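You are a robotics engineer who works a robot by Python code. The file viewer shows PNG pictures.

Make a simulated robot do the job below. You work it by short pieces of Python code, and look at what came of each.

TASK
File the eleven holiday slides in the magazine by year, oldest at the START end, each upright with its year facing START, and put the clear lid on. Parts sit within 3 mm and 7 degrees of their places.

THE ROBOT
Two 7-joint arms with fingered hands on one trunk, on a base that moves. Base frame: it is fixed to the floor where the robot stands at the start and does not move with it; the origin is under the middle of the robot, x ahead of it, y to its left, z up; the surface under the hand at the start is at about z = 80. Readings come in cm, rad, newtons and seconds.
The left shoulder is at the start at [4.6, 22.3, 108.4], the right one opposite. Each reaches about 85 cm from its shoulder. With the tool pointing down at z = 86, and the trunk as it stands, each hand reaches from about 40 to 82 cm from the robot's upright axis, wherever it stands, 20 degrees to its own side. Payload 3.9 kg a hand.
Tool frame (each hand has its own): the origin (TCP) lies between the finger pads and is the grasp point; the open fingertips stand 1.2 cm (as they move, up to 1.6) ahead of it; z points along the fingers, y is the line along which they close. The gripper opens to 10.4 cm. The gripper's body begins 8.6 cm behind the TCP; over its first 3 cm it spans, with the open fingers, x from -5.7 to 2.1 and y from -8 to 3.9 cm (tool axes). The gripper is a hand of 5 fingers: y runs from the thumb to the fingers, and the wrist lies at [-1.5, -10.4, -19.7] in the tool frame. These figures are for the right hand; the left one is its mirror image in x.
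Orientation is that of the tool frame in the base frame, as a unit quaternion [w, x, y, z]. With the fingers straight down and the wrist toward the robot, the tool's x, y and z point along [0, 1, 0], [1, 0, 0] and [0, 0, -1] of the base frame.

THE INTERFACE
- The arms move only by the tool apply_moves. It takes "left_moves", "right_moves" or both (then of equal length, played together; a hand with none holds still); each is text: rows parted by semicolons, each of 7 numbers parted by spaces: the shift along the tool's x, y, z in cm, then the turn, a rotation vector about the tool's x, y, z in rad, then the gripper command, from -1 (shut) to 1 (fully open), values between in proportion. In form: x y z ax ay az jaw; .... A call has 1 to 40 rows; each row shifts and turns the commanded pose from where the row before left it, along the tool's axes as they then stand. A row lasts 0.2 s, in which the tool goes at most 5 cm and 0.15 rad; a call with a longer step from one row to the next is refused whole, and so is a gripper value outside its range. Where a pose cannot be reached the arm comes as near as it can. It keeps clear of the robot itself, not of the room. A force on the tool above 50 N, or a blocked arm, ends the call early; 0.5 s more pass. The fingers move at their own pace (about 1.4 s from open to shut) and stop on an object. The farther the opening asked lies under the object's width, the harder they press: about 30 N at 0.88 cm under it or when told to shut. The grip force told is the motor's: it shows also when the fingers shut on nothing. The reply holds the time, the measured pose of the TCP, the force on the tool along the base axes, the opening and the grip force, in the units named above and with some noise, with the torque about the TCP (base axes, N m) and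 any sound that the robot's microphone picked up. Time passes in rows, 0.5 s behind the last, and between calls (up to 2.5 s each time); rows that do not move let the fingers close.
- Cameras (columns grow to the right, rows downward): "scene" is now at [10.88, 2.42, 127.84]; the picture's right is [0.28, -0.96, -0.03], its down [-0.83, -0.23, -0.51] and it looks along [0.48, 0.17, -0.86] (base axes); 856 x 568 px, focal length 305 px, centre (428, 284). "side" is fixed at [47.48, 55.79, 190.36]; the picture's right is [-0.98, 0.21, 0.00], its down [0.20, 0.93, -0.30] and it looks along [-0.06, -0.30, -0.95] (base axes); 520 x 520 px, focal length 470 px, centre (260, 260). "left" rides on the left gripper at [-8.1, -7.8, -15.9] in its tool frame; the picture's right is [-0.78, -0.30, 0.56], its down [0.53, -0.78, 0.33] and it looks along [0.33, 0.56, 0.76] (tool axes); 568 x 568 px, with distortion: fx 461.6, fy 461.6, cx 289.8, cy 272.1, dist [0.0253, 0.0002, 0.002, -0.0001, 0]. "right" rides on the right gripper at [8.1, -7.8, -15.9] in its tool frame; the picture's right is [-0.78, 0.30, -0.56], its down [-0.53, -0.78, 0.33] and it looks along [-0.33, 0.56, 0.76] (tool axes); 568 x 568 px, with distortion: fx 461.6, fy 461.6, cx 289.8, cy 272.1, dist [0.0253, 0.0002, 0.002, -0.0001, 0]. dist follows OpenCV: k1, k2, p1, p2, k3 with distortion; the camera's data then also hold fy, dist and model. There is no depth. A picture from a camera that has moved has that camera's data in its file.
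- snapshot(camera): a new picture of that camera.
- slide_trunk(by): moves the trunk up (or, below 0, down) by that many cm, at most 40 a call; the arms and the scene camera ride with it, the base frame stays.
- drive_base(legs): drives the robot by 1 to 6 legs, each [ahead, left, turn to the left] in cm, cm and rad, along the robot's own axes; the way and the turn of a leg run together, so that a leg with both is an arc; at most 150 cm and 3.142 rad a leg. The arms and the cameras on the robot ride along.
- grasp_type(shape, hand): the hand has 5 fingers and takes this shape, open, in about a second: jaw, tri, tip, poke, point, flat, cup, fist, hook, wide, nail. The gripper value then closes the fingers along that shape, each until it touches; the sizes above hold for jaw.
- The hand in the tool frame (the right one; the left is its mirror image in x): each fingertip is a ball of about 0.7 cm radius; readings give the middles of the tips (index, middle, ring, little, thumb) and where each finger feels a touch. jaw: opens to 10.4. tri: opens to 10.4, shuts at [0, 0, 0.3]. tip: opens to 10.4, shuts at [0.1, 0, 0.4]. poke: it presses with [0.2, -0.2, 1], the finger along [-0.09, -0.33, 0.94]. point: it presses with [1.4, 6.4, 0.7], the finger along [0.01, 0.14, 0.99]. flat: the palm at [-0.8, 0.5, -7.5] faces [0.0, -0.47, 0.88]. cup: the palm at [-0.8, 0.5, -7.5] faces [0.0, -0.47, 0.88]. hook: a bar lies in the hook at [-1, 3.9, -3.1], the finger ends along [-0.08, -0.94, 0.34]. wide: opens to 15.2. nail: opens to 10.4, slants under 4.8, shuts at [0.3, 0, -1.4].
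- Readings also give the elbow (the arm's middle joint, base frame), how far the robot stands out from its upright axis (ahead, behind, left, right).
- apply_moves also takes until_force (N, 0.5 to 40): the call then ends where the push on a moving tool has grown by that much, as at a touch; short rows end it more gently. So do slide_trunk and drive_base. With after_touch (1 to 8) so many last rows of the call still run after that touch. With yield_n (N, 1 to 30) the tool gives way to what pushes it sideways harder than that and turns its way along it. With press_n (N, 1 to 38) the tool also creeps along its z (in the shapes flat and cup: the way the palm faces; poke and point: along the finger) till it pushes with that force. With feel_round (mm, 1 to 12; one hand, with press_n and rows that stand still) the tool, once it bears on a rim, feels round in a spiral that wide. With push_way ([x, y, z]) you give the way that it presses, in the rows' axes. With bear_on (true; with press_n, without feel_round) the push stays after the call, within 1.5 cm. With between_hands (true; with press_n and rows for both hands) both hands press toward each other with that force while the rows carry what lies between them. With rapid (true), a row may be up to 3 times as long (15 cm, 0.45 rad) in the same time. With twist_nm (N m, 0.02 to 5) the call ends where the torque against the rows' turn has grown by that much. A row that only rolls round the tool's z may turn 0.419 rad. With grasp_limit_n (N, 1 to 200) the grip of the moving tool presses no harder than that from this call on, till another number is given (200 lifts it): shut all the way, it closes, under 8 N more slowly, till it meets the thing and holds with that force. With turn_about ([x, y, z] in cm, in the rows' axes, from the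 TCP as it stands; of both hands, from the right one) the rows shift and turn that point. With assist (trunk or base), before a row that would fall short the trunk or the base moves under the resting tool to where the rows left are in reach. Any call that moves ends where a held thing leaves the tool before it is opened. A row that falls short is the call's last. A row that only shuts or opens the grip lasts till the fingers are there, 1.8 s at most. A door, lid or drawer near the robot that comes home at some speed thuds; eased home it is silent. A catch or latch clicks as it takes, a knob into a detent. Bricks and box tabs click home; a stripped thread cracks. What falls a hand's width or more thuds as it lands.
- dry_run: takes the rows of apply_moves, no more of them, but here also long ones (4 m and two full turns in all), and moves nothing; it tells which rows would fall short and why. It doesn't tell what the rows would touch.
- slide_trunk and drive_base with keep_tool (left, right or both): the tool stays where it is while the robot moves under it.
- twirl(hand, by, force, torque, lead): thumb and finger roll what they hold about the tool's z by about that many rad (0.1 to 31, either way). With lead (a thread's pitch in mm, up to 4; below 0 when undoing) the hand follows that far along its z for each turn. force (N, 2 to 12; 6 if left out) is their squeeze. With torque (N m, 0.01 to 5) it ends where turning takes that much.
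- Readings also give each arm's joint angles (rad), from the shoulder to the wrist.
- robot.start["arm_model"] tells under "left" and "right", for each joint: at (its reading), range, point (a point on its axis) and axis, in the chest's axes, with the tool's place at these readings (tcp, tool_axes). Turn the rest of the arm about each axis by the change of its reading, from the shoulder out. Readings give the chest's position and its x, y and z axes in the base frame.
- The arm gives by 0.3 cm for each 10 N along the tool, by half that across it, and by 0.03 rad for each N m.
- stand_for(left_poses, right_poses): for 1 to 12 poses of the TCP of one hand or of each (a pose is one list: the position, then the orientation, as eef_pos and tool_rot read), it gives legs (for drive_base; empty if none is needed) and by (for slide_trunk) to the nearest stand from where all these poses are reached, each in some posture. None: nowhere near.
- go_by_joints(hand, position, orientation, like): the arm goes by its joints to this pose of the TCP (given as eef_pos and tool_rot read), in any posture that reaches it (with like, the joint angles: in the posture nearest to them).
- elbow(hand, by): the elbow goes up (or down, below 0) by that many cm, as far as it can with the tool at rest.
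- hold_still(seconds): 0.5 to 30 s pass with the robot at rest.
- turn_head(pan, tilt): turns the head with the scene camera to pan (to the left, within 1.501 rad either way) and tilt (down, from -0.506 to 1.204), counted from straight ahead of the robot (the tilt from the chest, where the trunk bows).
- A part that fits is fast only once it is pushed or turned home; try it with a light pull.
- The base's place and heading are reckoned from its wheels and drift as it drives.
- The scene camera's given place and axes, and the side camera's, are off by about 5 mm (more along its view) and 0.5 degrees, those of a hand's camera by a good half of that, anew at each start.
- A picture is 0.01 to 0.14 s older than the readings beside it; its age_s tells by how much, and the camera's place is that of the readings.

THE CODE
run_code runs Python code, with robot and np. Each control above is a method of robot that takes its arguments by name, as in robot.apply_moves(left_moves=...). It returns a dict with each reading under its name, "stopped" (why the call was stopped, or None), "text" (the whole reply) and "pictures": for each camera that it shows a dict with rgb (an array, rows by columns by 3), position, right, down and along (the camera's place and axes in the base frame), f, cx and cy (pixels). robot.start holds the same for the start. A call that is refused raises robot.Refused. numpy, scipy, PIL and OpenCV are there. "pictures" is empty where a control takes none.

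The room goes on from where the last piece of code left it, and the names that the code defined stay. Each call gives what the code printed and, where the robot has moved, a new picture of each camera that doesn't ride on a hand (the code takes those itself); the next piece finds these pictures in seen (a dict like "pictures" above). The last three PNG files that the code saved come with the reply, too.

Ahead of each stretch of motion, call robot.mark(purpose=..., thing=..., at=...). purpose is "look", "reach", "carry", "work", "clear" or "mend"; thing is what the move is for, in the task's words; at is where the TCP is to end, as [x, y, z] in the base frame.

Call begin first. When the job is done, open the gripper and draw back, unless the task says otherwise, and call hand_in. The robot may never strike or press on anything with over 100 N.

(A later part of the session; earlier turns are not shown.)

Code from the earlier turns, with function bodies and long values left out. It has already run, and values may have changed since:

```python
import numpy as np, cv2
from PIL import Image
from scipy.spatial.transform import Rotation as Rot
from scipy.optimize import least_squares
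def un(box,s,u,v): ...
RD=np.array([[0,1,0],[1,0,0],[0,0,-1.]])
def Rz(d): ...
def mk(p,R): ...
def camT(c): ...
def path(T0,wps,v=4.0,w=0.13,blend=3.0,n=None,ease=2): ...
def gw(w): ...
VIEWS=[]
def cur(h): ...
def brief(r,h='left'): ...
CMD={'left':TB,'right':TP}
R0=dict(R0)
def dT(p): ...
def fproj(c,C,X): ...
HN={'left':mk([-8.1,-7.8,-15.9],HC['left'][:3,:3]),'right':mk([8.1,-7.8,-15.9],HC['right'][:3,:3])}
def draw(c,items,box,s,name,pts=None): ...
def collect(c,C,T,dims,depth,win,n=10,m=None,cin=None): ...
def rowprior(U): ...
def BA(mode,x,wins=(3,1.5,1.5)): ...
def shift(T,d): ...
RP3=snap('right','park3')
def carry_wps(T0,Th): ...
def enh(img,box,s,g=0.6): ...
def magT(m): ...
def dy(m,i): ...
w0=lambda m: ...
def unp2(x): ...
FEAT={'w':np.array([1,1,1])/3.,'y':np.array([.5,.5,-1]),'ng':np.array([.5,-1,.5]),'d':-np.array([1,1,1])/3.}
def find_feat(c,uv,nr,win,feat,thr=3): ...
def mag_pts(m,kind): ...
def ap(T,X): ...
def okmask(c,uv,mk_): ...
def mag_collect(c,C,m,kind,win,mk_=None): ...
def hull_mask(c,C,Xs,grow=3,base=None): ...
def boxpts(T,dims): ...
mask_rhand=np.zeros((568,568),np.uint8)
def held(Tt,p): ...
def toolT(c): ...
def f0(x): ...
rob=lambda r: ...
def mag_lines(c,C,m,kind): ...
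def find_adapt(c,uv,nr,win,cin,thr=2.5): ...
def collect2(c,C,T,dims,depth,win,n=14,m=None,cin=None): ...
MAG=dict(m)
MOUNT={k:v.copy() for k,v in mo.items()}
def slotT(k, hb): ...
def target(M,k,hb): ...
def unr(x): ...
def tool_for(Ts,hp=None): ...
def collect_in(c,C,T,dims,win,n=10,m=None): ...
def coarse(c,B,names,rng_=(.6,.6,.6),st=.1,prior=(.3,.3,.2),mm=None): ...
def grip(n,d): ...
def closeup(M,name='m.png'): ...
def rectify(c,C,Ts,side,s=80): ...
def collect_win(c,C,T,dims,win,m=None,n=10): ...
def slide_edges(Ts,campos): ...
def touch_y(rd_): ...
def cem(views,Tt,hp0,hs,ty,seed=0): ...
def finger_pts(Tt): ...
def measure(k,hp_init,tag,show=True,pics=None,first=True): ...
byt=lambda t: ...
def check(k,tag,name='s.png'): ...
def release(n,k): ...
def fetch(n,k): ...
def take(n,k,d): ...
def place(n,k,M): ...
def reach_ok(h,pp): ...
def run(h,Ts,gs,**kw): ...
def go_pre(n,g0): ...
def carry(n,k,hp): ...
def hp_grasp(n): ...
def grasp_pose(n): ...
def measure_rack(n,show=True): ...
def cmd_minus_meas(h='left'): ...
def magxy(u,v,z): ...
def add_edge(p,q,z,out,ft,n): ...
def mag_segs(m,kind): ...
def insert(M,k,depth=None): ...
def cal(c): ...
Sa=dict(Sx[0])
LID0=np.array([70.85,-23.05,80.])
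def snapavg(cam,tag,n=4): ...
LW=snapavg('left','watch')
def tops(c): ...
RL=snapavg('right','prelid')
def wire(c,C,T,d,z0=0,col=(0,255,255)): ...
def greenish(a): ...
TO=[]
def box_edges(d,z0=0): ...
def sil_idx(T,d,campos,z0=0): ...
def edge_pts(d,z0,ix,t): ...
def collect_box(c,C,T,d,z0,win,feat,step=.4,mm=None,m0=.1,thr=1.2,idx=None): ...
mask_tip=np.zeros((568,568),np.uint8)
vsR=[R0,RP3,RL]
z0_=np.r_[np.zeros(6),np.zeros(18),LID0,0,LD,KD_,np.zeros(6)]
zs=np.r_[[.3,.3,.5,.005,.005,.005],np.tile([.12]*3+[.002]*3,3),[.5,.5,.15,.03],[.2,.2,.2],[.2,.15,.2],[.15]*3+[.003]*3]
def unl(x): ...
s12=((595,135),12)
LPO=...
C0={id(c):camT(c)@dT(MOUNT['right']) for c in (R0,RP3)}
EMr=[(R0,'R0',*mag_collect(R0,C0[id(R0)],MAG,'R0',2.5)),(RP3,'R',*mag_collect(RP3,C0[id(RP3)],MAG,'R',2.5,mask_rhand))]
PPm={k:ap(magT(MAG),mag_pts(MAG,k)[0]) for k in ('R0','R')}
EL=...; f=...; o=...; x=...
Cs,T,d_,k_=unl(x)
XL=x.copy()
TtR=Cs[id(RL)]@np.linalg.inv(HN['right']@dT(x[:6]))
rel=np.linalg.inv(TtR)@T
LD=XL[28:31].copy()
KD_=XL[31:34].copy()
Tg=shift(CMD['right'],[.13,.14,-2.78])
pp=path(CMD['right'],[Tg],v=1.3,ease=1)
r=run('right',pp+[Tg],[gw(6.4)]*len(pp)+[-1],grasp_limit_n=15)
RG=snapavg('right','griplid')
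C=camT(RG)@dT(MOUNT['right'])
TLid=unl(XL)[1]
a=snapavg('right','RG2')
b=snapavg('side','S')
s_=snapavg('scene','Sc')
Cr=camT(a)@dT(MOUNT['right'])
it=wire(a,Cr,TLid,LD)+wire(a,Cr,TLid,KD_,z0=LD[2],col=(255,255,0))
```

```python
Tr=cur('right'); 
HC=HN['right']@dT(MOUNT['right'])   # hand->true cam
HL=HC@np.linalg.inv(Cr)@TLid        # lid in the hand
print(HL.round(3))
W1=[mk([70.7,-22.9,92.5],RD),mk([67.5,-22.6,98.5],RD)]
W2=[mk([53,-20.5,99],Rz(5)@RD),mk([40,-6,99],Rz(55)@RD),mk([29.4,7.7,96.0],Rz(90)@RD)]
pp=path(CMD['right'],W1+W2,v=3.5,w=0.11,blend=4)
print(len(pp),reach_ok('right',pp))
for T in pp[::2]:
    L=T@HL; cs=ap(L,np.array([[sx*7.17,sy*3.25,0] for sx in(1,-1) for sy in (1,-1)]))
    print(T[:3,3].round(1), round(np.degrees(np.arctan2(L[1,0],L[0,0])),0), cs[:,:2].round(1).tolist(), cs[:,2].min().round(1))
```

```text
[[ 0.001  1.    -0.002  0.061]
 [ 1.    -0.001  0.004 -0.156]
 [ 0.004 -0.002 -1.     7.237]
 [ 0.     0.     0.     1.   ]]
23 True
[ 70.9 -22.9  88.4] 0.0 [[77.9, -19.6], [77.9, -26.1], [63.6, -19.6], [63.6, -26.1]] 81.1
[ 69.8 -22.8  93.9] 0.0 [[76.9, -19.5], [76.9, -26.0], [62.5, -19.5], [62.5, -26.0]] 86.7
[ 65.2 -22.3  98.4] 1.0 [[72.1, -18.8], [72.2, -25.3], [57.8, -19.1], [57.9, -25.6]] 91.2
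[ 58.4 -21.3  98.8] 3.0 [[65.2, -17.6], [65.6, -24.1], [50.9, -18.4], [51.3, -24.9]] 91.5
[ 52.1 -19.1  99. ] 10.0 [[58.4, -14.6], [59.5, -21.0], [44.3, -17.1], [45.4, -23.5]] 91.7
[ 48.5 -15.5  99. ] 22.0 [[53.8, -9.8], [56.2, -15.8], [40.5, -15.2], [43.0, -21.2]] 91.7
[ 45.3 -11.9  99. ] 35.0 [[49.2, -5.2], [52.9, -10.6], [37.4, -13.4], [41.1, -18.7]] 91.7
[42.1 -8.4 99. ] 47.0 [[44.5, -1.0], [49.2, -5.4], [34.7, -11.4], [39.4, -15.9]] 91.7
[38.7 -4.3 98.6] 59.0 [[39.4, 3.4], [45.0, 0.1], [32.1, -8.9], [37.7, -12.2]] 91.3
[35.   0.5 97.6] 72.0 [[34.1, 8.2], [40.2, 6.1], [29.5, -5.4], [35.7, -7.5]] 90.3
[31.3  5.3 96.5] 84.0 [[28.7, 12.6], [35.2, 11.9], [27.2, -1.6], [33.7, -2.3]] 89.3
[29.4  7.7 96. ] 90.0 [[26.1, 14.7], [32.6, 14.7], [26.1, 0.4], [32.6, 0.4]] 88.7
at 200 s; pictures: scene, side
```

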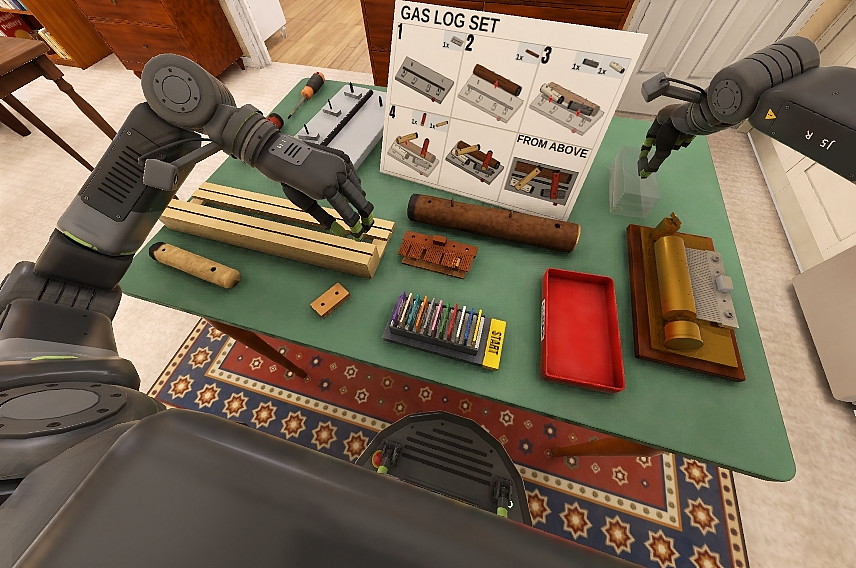

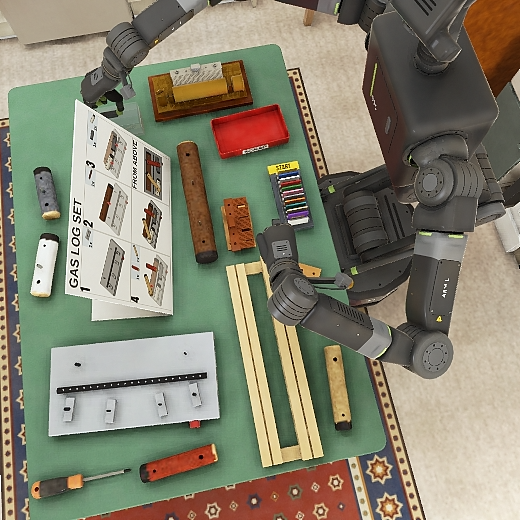

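```python
robot.mark(purpose='carry',thing='clear lid',at=[29.4,7.7,88.6])
p1=path(CMD['right'],[mk([70.7,-22.9,92.0],RD),mk([69.0,-22.7,96.5],RD)],v=2.5,w=0.11,blend=3)
print(len(p1),reach_ok('right',p1))
r=run('right',p1,-1); brief(r,'right')
print([l for l in r['text'].split('\n') if 'right' in l and ('touch' in l or 'tip' in l)])
a=snapavg('right','RL1'); Cr=camT(a)@dT(MOUNT['right'])
TL=Cr@np.linalg.inv(HC)@HL
draw(a,wire(a,Cr,TL,LD)+wire(a,Cr,TL,KD_,z0=LD[2],col=(255,255,0)),(0,100,400,568),2.4,'a.png')
```

```text
6 True
t 201.4 stopped: None | right [ 68.89 -22.76  96.67] [0.004 0.707 0.707 0.001] F [-0.5, 0.2, -1.3] w 3.8 g 15.1 q [ 1.92   0.565 -1.763  1.127 -1.738  1.051 -2.501]
['right_shape: tip', 'right_fingertips: [[-0.08, 2.47, 0.37], [-0.91, -0.19, -5.78], [-2.58, -0.46, -6.48], [-3.58, -0.6, -7.04], [-0.02, -2.74, 0.33]]', 'right_touch: [[-0.02, 2.07, 0.39], -, -, -, [0.08, -2.31, 0.27]]']
at 201 s; pictures: scene, side, a.png
```

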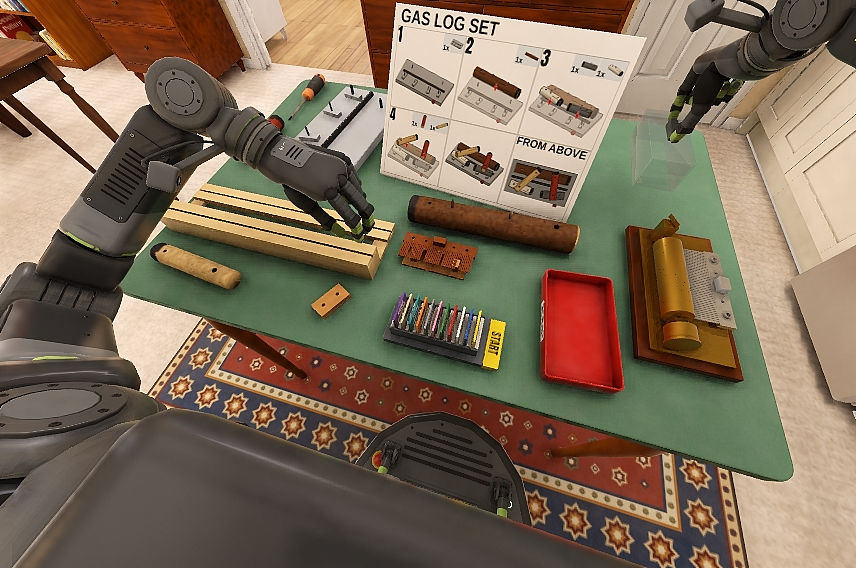

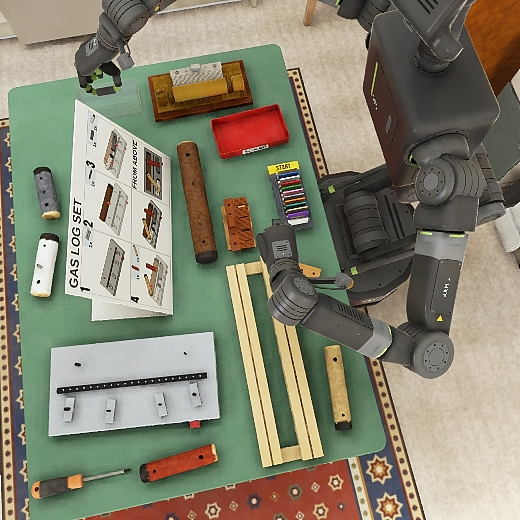

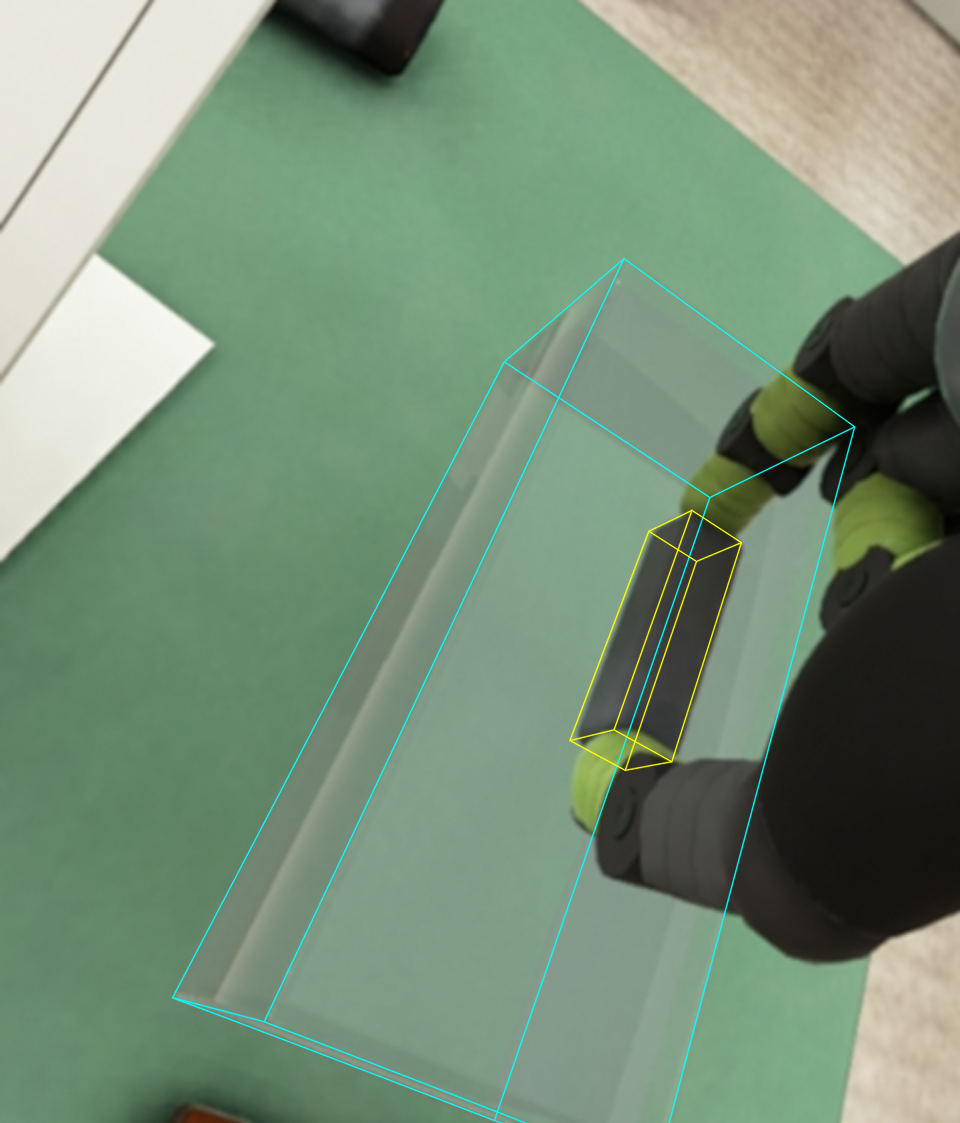

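```python
def lid_goal(zb,dx=0,dy_=0,yaw=0): return mk([MAG['x']+dx,MAG['y']+dy_,zb],Rz(90+yaw))@np.linalg.inv(HL)
G=lid_goal(87.6);print(G.round(3))
G2=G.copy();G2[2,3]=97.5;G2[:3,3]+=[0.6,-0.8,0]
pp=path(CMD['right'],[mk([65,-22.2,99],RD),mk([53,-20.5,99],Rz(5)@RD),mk([40,-6,99],Rz(55)@RD),G2,G],v=3.2,w=0.10,blend=3)
print(len(pp)); ok=reach_ok('right',pp); print(ok)
for T in pp[-8:]:
    L=T@HL; cs=ap(L,np.array([[sx*7.17,sy*3.25,0] for sx in(1,-1) for sy in (1,-1)]))
    print(T[:3,3].round(1), round(np.degrees(np.arctan2(L[1,0],L[0,0])),0), cs[:,2].min().round(1))
if ok:
    r=run('right',pp,-1); brief(r,'right'); print(cmd_minus_meas('right'))
    a=snapavg('right','RH1'); l=snapavg('left','LH1')
    Cr=camT(a)@dT(MOUNT['right']); Cl=camT(l)@dT(MOUNT['left'])
    TL=Cr@np.linalg.inv(HC)@HL; print(TL.round(3))
    draw(a,wire(a,Cr,TL,LD)+mag_lines(a,Cr,MAG,'R'),(0,100,400,568),2.4,'a.png')
    draw(l,wire(l,Cl,TL,LD)+mag_lines(l,Cl,MAG,'L'),(268,0,568,380),3,'b.png')
```

```text
[[-1.     0.001  0.002 29.447]
 [ 0.001  1.     0.004  7.681]
 [-0.002  0.004 -1.    94.838]
 [ 0.     0.     0.     1.   ]]
23
True
[38.5 -4.  98.8] 60.0 91.5
[36.9 -2.  98.5] 66.0 91.3
[35.3  0.1 98.3] 72.0 91.0
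[33.7  2.1 98.1] 77.0 90.8
[32.1  4.2 97.8] 83.0 90.6
[30.5  6.3 97.3] 88.0 90.0
[29.7  7.4 95.8] 90.0 88.6
[29.4  7.7 94.8] 90.0 87.6
t 206.6 stopped: None | right [29.52  7.82 94.9 ] [0.002 0.    1.    0.002] F [0.3, 0.1, -1.5] w 3.76 g 14.8 q [ 1.932  0.396 -1.6    2.131 -1.471  0.864 -2.939]
(array([-0.107, -0.131, -0.093]), array([-0.041,  0.007, -0.028]))
[[-0.001 -1.    -0.003 29.44 ]
 [ 1.    -0.001 -0.001  7.693]
 [ 0.001 -0.003  1.    87.662]
 [ 0.     0.     0.     1.   ]]
at 207 s; pictures: scene, side, a.png, b.png
```

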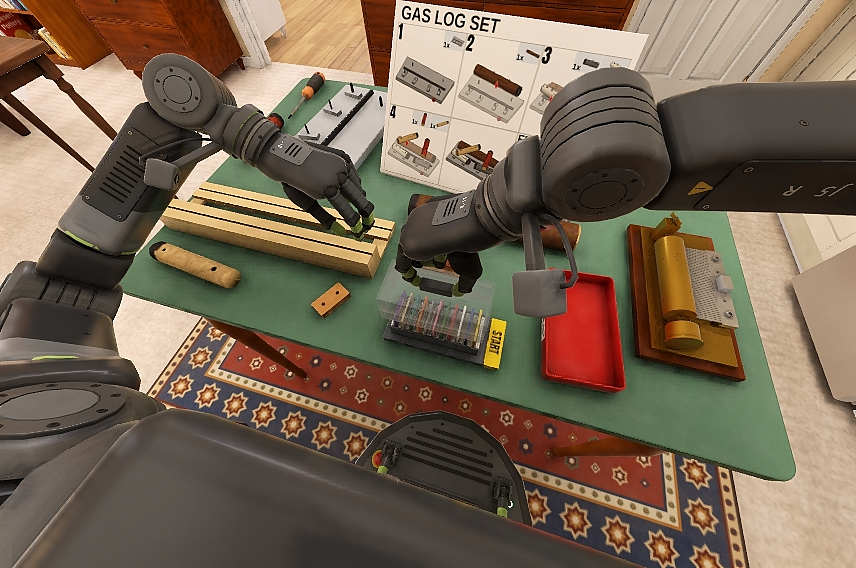

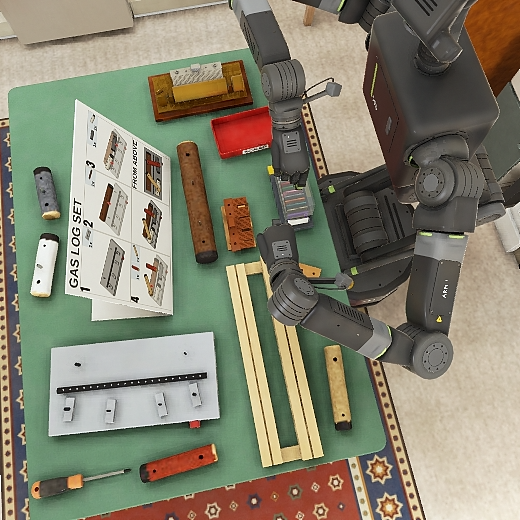

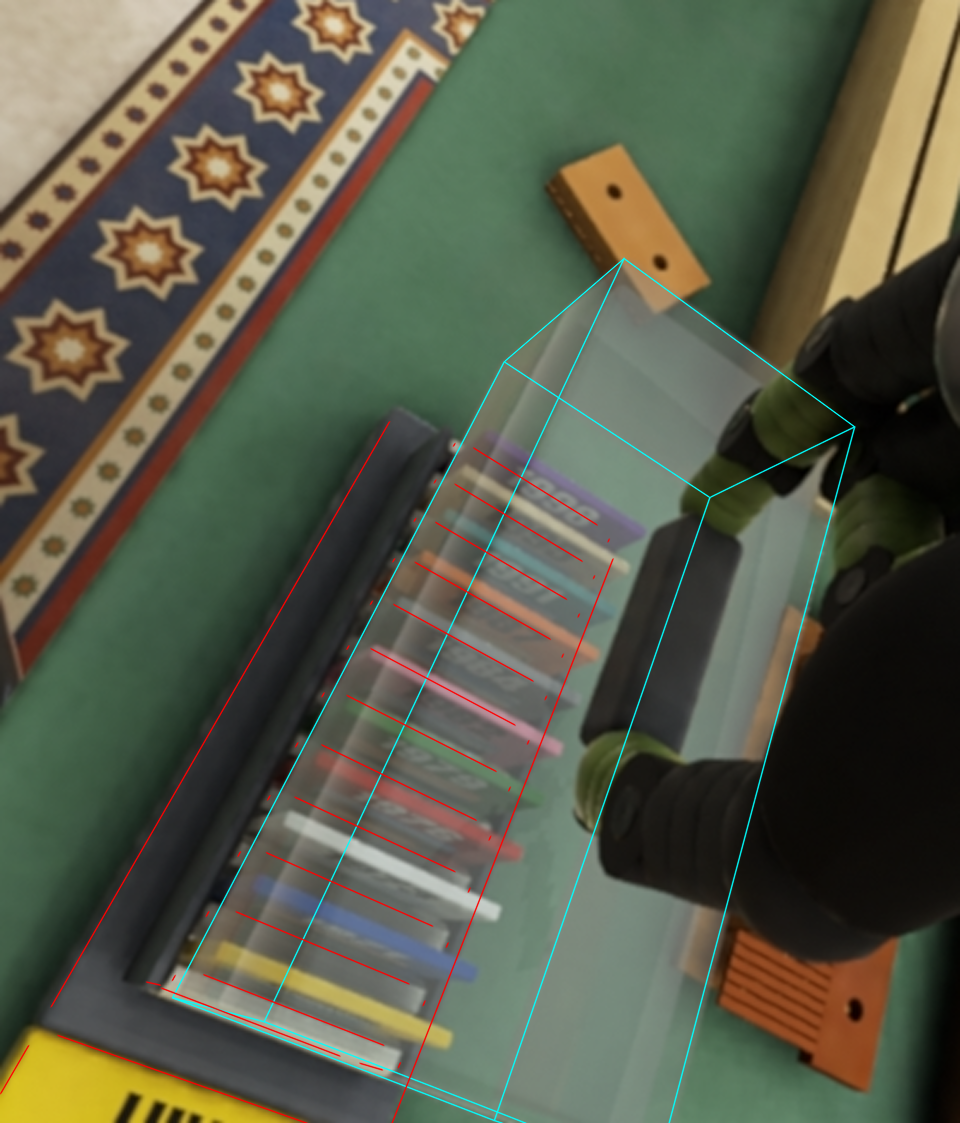

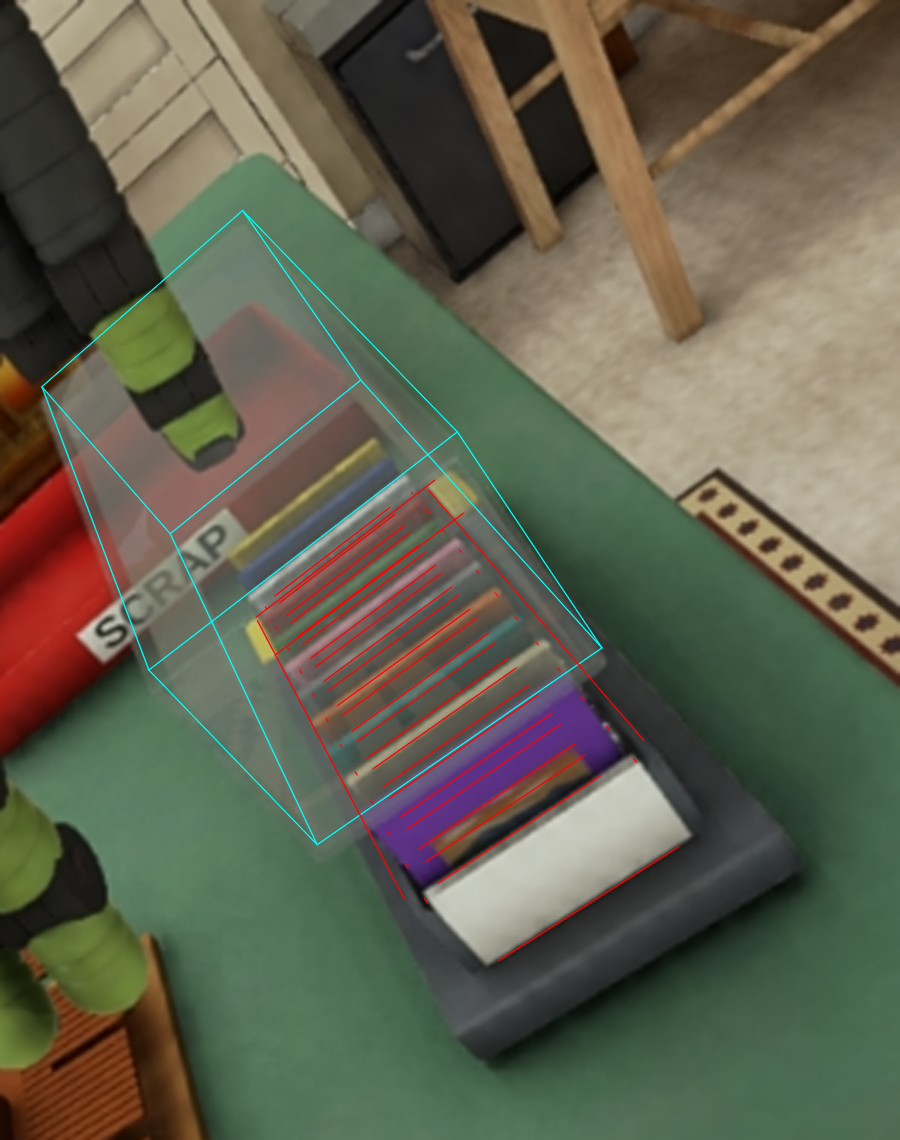

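```python
l=snapavg('left','LH1',8); a=snapavg('right','RH1',8); sc=snapavg('scene','SH1',8)
print(np.round(camT(l)-camT(LW),3))
box=(268,30,568,380)
def crop(im,box,s): return cv2.resize(im[box[1]:box[3],box[0]:box[2]],None,fx=s,fy=s,interpolation=cv2.INTER_CUBIC)
A=l['rgb'].astype(float);B=LW['rgb'].astype(float)
k=np.median(A[300:560,300:560])/np.median(B[300:560,300:560]);print(k)
D=np.clip(128+4*(A-k*B),0,255).astype(np.uint8)
Image.fromarray(crop(D,box,3.4)).save('a.png')
Image.fromarray(crop(np.clip((A/255)**0.7*300,0,255).astype(np.uint8),box,3.4)).save('b.png')
Image.fromarray(crop(np.clip((sc['rgb']/255)**0.7*280,0,255).astype(np.uint8),(360,240,530,380),7)).save('c.png')
```

```text
[[ 0.    -0.     0.001 -0.02 ]
 [-0.002 -0.    -0.001 -0.01 ]
 [-0.001 -0.     0.001 -0.01 ]
 [ 0.     0.     0.     0.   ]]
0.8695652173913043
at 207 s; pictures: a.png, b.png, c.png
```

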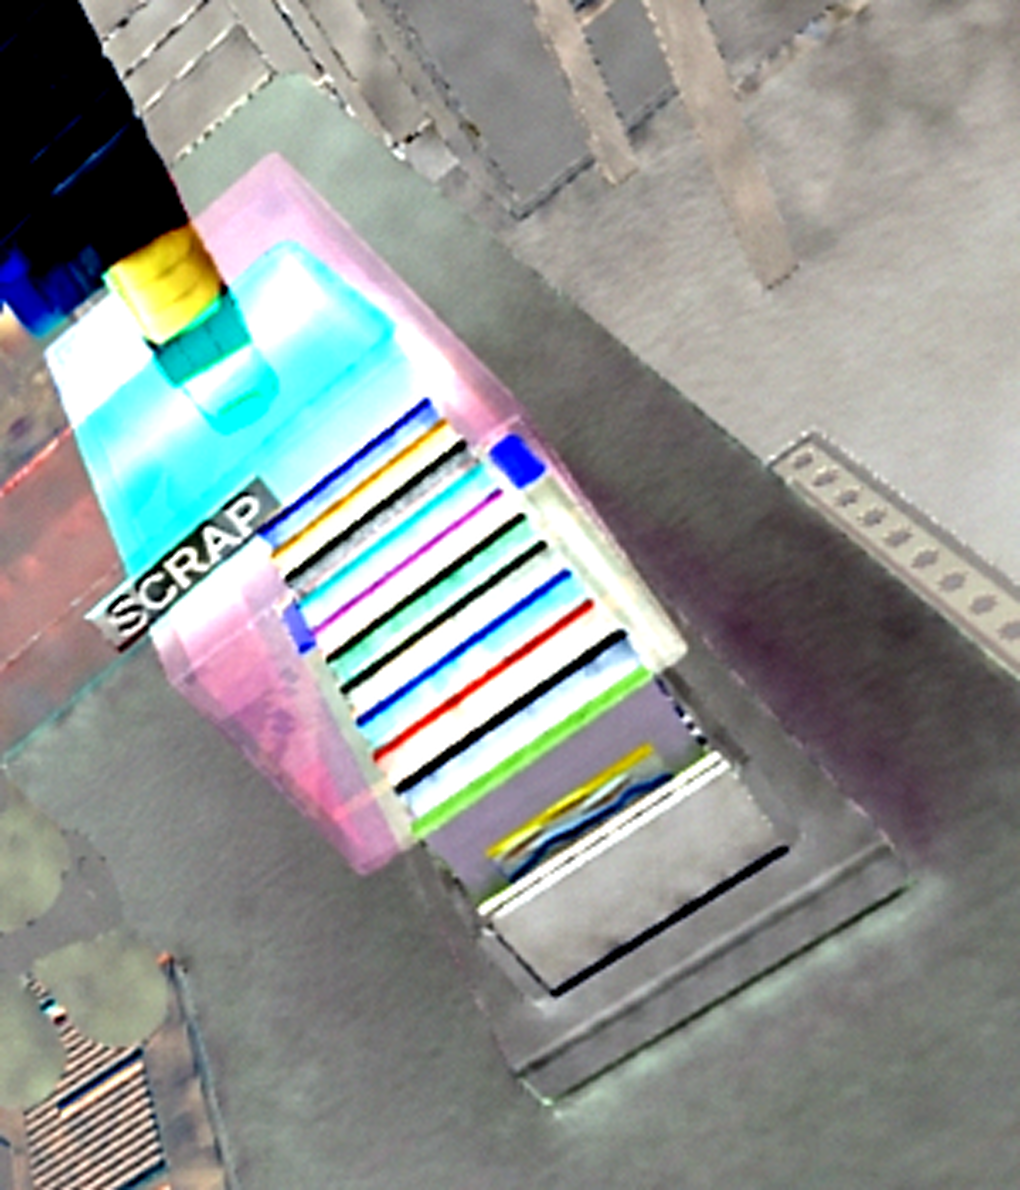

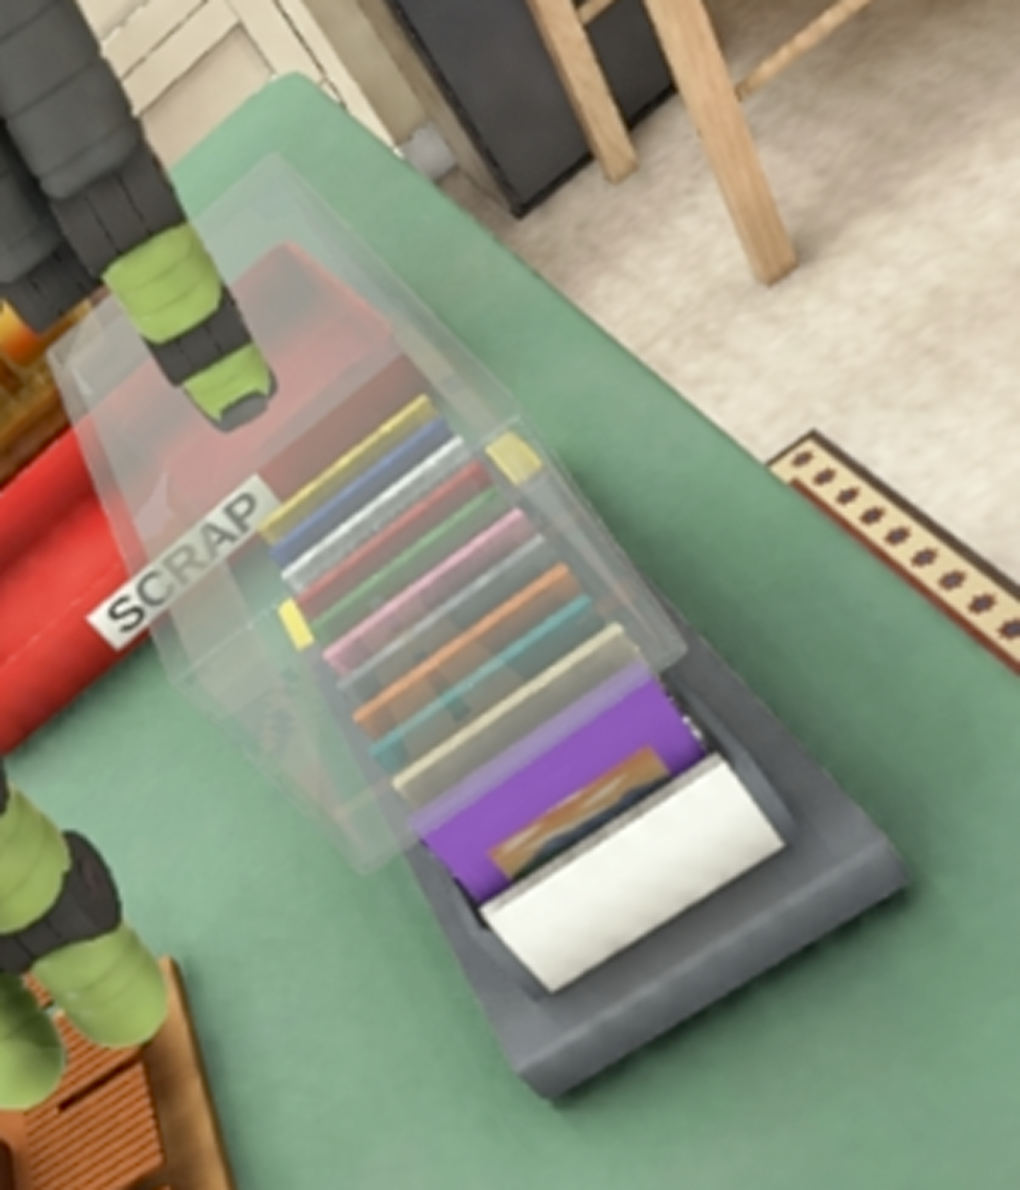

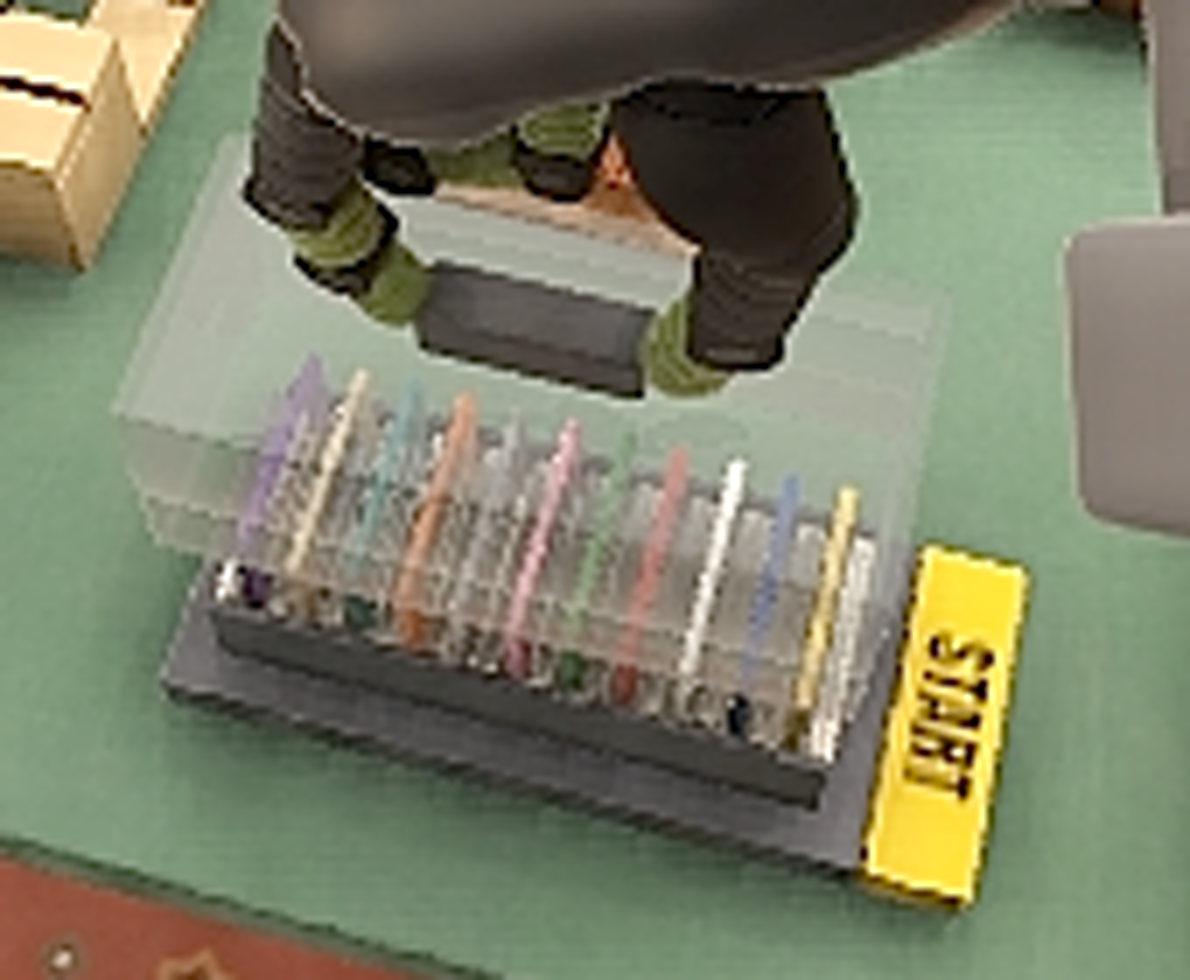

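```python
from scipy.optimize import least_squares
m=MAG; A_,wt,wh,dep,pw=m['a'],m['wt'],m['wh'],m['dep'],m['pw']; YE=6.935; ZT=80.13-m['z']
SEG={'left':[((-A_+.3,YE,-dep),(A_-.3,YE,-dep),(0,1,0),'w',12),
             ((A_,YE,-.5),(A_,YE,-dep+.3),(1,0,0),'w',8),((-A_,YE,-.5),(-A_,YE,-dep+.3),(-1,0,0),'w',8),
             ((-A_+.4,dy(m,12)-m['ht'],0),(A_-.4,dy(m,12)-m['ht'],0),(0,-1,0),'w',12),
             ((pw,3,-dep),(pw,m['py1']-.3,-dep),(1,0,0),'ng',10),((-pw,3.5,-dep),(-pw,m['py1']-.3,-dep),(-1,0,0),'ng',10),
             ((-pw+.4,m['py1'],ZT),(pw-.4,m['py1'],ZT),(0,1,0),'ng',10),
             ((-pw,-m['py0']-.3,-dep),(-pw,-m['sy0']+.3,-dep),(-1,0,0),'y',4),((pw,-m['py0']-.3,-dep),(pw,-m['sy0']+.3,-dep),(1,0,0),'y',4),
             ((-pw+.2,-m['py0'],-dep),(-pw+.7,-m['py0'],-dep),(0,1,0),'y',3),((-pw+.2,-m['sy0'],-dep),(-pw+.7,-m['sy0'],-dep),(0,-1,0),'y',3)],
     'right':[((-pw+.4,-m['py0'],-dep),(1.5,-m['py0'],-dep),(0,1,0),'y',12),((-pw,-m['py0']-.3,-dep),(-pw,-m['py0']-1.2,-dep),(-1,0,0),'y',3),
             ((-pw,-m['py0']+.4,ZT),(-pw,m['py1']-.4,ZT),(-1,0,0),'ng',20),((-pw+.2,m['py1'],-dep),(-pw+1.2,m['py1'],-dep),(0,1,0),'ng',4),
             ((-1,-YE,-dep),(A_-.3,-YE,-dep),(0,-1,0),'w',8),((A_,-YE,-.8),(A_,-YE,-dep+.3),(1,0,0),'w',4)],
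     'scene':[((-pw+.4,-m['py0'],-dep),(pw-.4,-m['py0'],-dep),(0,1,0),'y',10),((pw,-m['py0']-.3,-dep),(pw,-m['sy0']+.3,-dep),(1,0,0),'y',4),((-pw+.4,-m['sy0'],-dep),(pw-.4,-m['sy0'],-dep),(0,-1,0),'y',10),
             ((-pw,-m['py0']+.4,ZT),(-pw,m['py1']-.4,ZT),(-1,0,0),'ng',16),((-pw+.3,m['py1'],-dep),(-pw+3,m['py1'],-dep),(0,1,0),'ng',5)]}
def seg_pts(S):
    P_=[];Tg=[];O=[];F=[];I=[]
    for k,(A,B,o,ft,n) in enumerate(S):
        A=np.array(A,float);B=np.array(B,float)
        for t in np.linspace(0,1,n): P_.append(A+(B-A)*t);Tg.append((B-A)/np.linalg.norm(B-A));O.append(o);F.append(FEAT[ft]);I.append(k)
    return np.array(P_),np.array(Tg),np.array(O,float),np.array(F),np.array(I)
def seg_collect(c,C,T,S,win,thr=2):
    P_,Tg,O,F,I=seg_pts(S);uv=fproj(c,C,ap(T,P_));d=fproj(c,C,ap(T,P_+.01*Tg))-uv;d/=np.linalg.norm(d,axis=1)[:,None]
    nr=np.c_[-d[:,1],d[:,0]];nr*=np.sign(((fproj(c,C,ap(T,P_+.01*O))-uv)*nr).sum(1))[:,None]
    off,ok=find_feat(c,uv,nr,win,F,thr);ok&=okmask(c,uv,None)
    return P_[ok],(uv+off[:,None]*nr)[ok],nr[ok],I[ok],off[ok]
def seg_lines(c,C,T,S,col=(255,0,0)): return [(fproj(c,C,ap(T,np.array([s[0],s[1]],float))),col) for s in S]
ims=[]
for c,box,s in ((l,(380,120,568,380),4.2),(a,(0,240,300,568),3.3),(sc,(360,260,530,380),7)):
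    C=camT(c)@dT(MOUNT[c['cam']]);S=SEG[c['cam']]
    P_,uv,nr,I,off=seg_collect(c,C,magT(m),S,4 if c['cam']!='scene' else 2)
    print(c['cam'],[(k,int((I==k).sum()),round(float(np.median(off[I==k])),2),round(float(np.std(off[I==k])),2)) for k in np.unique(I)])
    c2=dict(c);c2['rgb']=np.clip((c['rgb']/255)**0.7*290,0,255).astype(np.uint8)
    draw(c2,seg_lines(c,C,magT(m),S),box,s,c['cam'][0]+'.png',uv)
```

```text
left [(np.int64(0), 12, -0.76, 0.07), (np.int64(1), 8, -0.94, 0.05), (np.int64(2), 8, 0.79, 0.06), (np.int64(3), 12, 0.23, 1.25), (np.int64(4), 10, -0.7, 0.13), (np.int64(5), 10, 1.42, 0.09), (np.int64(6), 1, 1.81, 0.0), (np.int64(7), 4, 1.17, 0.39), (np.int64(8), 4, -0.41, 0.04), (np.int64(9), 3, 0.16, 0.1), (np.int64(10), 3, -0.22, 0.08)]
right [(np.int64(0), 11, -0.21, 0.12), (np.int64(1), 2, 2.12, 0.08), (np.int64(2), 14, 1.24, 0.36), (np.int64(3), 4, 2.42, 0.13), (np.int64(4), 8, 0.02, 0.13), (np.int64(5), 4, 0.25, 0.12)]
scene [(np.int64(0), 10, 0.11, 0.21), (np.int64(1), 4, -0.24, 0.05), (np.int64(2), 10, -0.39, 0.12), (np.int64(3), 16, 0.01, 0.21), (np.int64(4), 5, 0.81, 0.09)]
at 207 s; pictures: l.png, r.png, s.png
```

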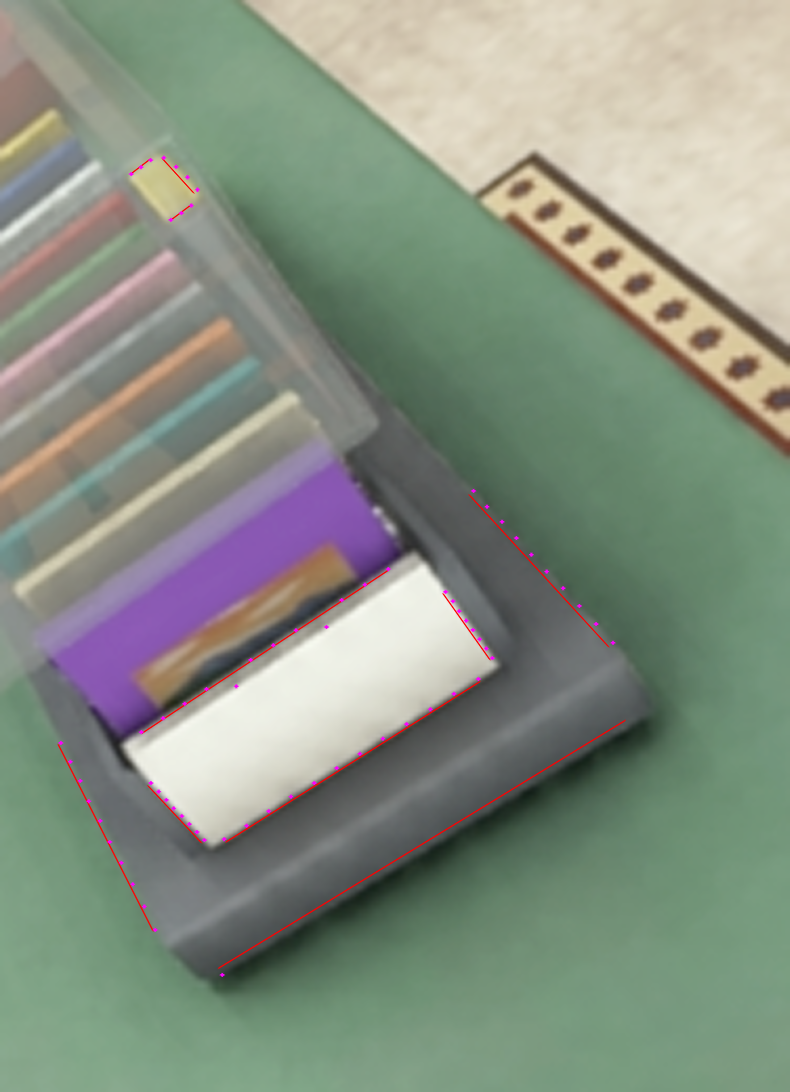

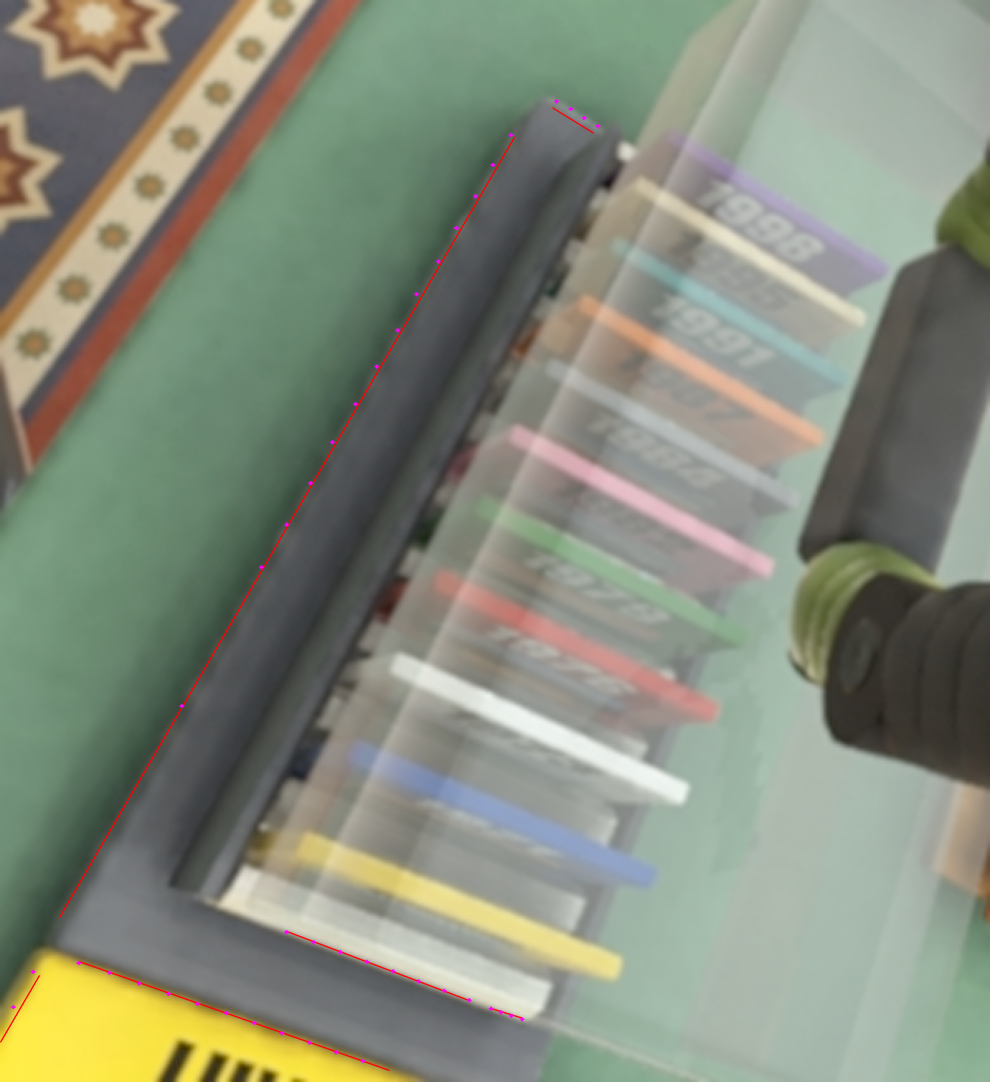

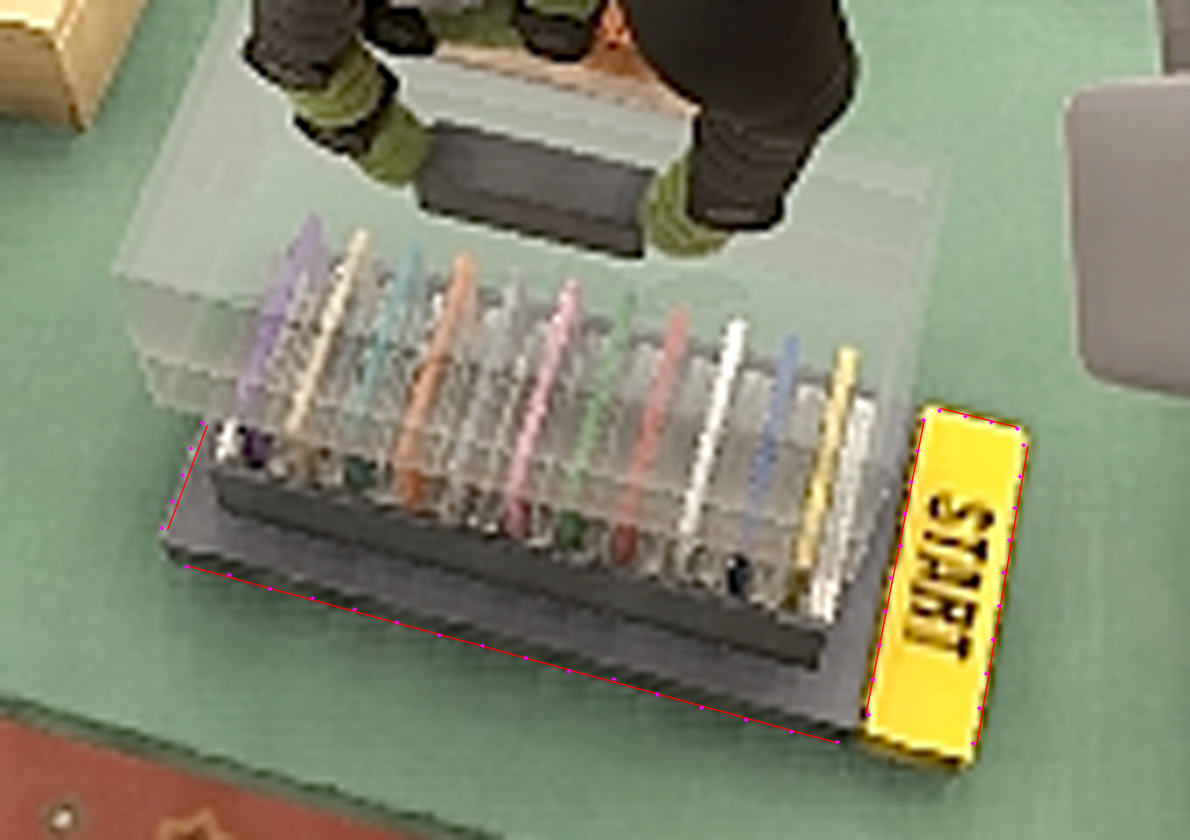

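```python
SEG['left']=[s for i,s in enumerate(SEG['left']) if i!=6]
SEG['right']=[s for i,s in enumerate(SEG['right']) if i!=3]; SEG['scene']=SEG['scene'][:4]
RL1=[v for v in VIEWS if v['tag']=='RL1'][-1]
def align_diff(c,ref,box,excl):
    g1=cv2.cvtColor(c['rgb'],cv2.COLOR_RGB2GRAY).astype(np.float32);g0=cv2.cvtColor(ref['rgb'],cv2.COLOR_RGB2GRAY).astype(np.float32)
    mm=np.zeros(g1.shape,np.uint8);mm[box[1]:box[3],box[0]:box[2]]=1;mm[excl>0]=0
    W=np.eye(2,3,dtype=np.float32)
    _,W=cv2.findTransformECC(g0,g1,W,cv2.MOTION_TRANSLATION,(3,100,1e-6),mm,3)
    B=cv2.warpAffine(ref['rgb'].astype(np.float32),W,g1.shape[::-1],flags=cv2.INTER_CUBIC,borderMode=cv2.BORDER_REPLICATE)
    A=c['rgb'].astype(np.float32);k=np.median(A[mm>0]/np.maximum(B[mm>0],5),0)
    return A,B*k,W
def lidmask(c,C,T,d,grow):
    P_=np.array([[sx*d[0]/2,sy*d[1]/2,z] for sx in(1,-1) for sy in(1,-1) for z in(0,d[2])]);uv=fproj(c,C,ap(T,P_))
    mm=np.zeros(c['rgb'].shape[:2],np.uint8);cv2.fillConvexPoly(mm,cv2.convexHull(np.round(uv).astype(np.int32)),1)
    return cv2.dilate(mm,np.ones((2*grow+1,)*2,np.uint8))
Cl=camT(l)@dT(MOUNT['left']); Cr=camT(a)@dT(MOUNT['right']); Cs=camT(sc)@dT(MOUNT['scene'])
TL=Cr@np.linalg.inv(HC)@HL
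A,B,W=align_diff(l,LW,(400,230,550,365),lidmask(l,Cl,TL,LD,10));print(W)
def diffcam(c,A,B):
    ch=lambda I:I-I.mean(2,keepdims=True)
    d=np.linalg.norm(ch(A)-ch(B),axis=2)*2+np.abs((A-B).mean(2))*.5
    c2={k:v for k,v in c.items() if k in('position','right','down','along','f','cx','cy','dist','cam','tag')};c2['rgb']=np.clip(d*3,0,255).astype(np.uint8)[...,None].repeat(3,2);return c2
ld=diffcam(l,A,B)
ix,t,uv,nr=collect_box(ld,Cl,TL,LD,0,7,'w',thr=3)
draw(ld,wire(ld,Cl,TL,LD),(268,50,500,310),4.4,'a.png',uv)
Cr1=camT(RL1)@dT(MOUNT['right']);TL1=Cr1@np.linalg.inv(HC)@HL
ix2,t2,uv2,nr2=collect_box(RL1,Cr1,TL1,LD,0,5,'ng',thr=1.2)
c2=dict(RL1);g=RL1['rgb'].astype(float);g=g[...,1]-(g[...,0]+g[...,2])/2;c2['rgb']=np.clip(g*5,0,255).astype(np.uint8)[...,None].repeat(3,2)
draw(c2,[],(40,190,380,568),3,'b.png',uv2)
ix3,t3,uv3,nr3=collect_box(sc,Cs,TL,LD,0,3,'ng',thr=1.2)
draw(sc,wire(sc,Cs,TL,LD),(360,240,530,380),7,'c.png',uv3)
print(np.unique(ix),np.unique(ix2),np.unique(ix3))
```

```text
[[ 1.     0.    -0.757]
 [ 0.     1.    -1.322]]
[1 2 4 5 8 9] [0 3 4 7 8] [ 0  3  4  8  9 10]
at 207 s; pictures: a.png, b.png, c.png
```

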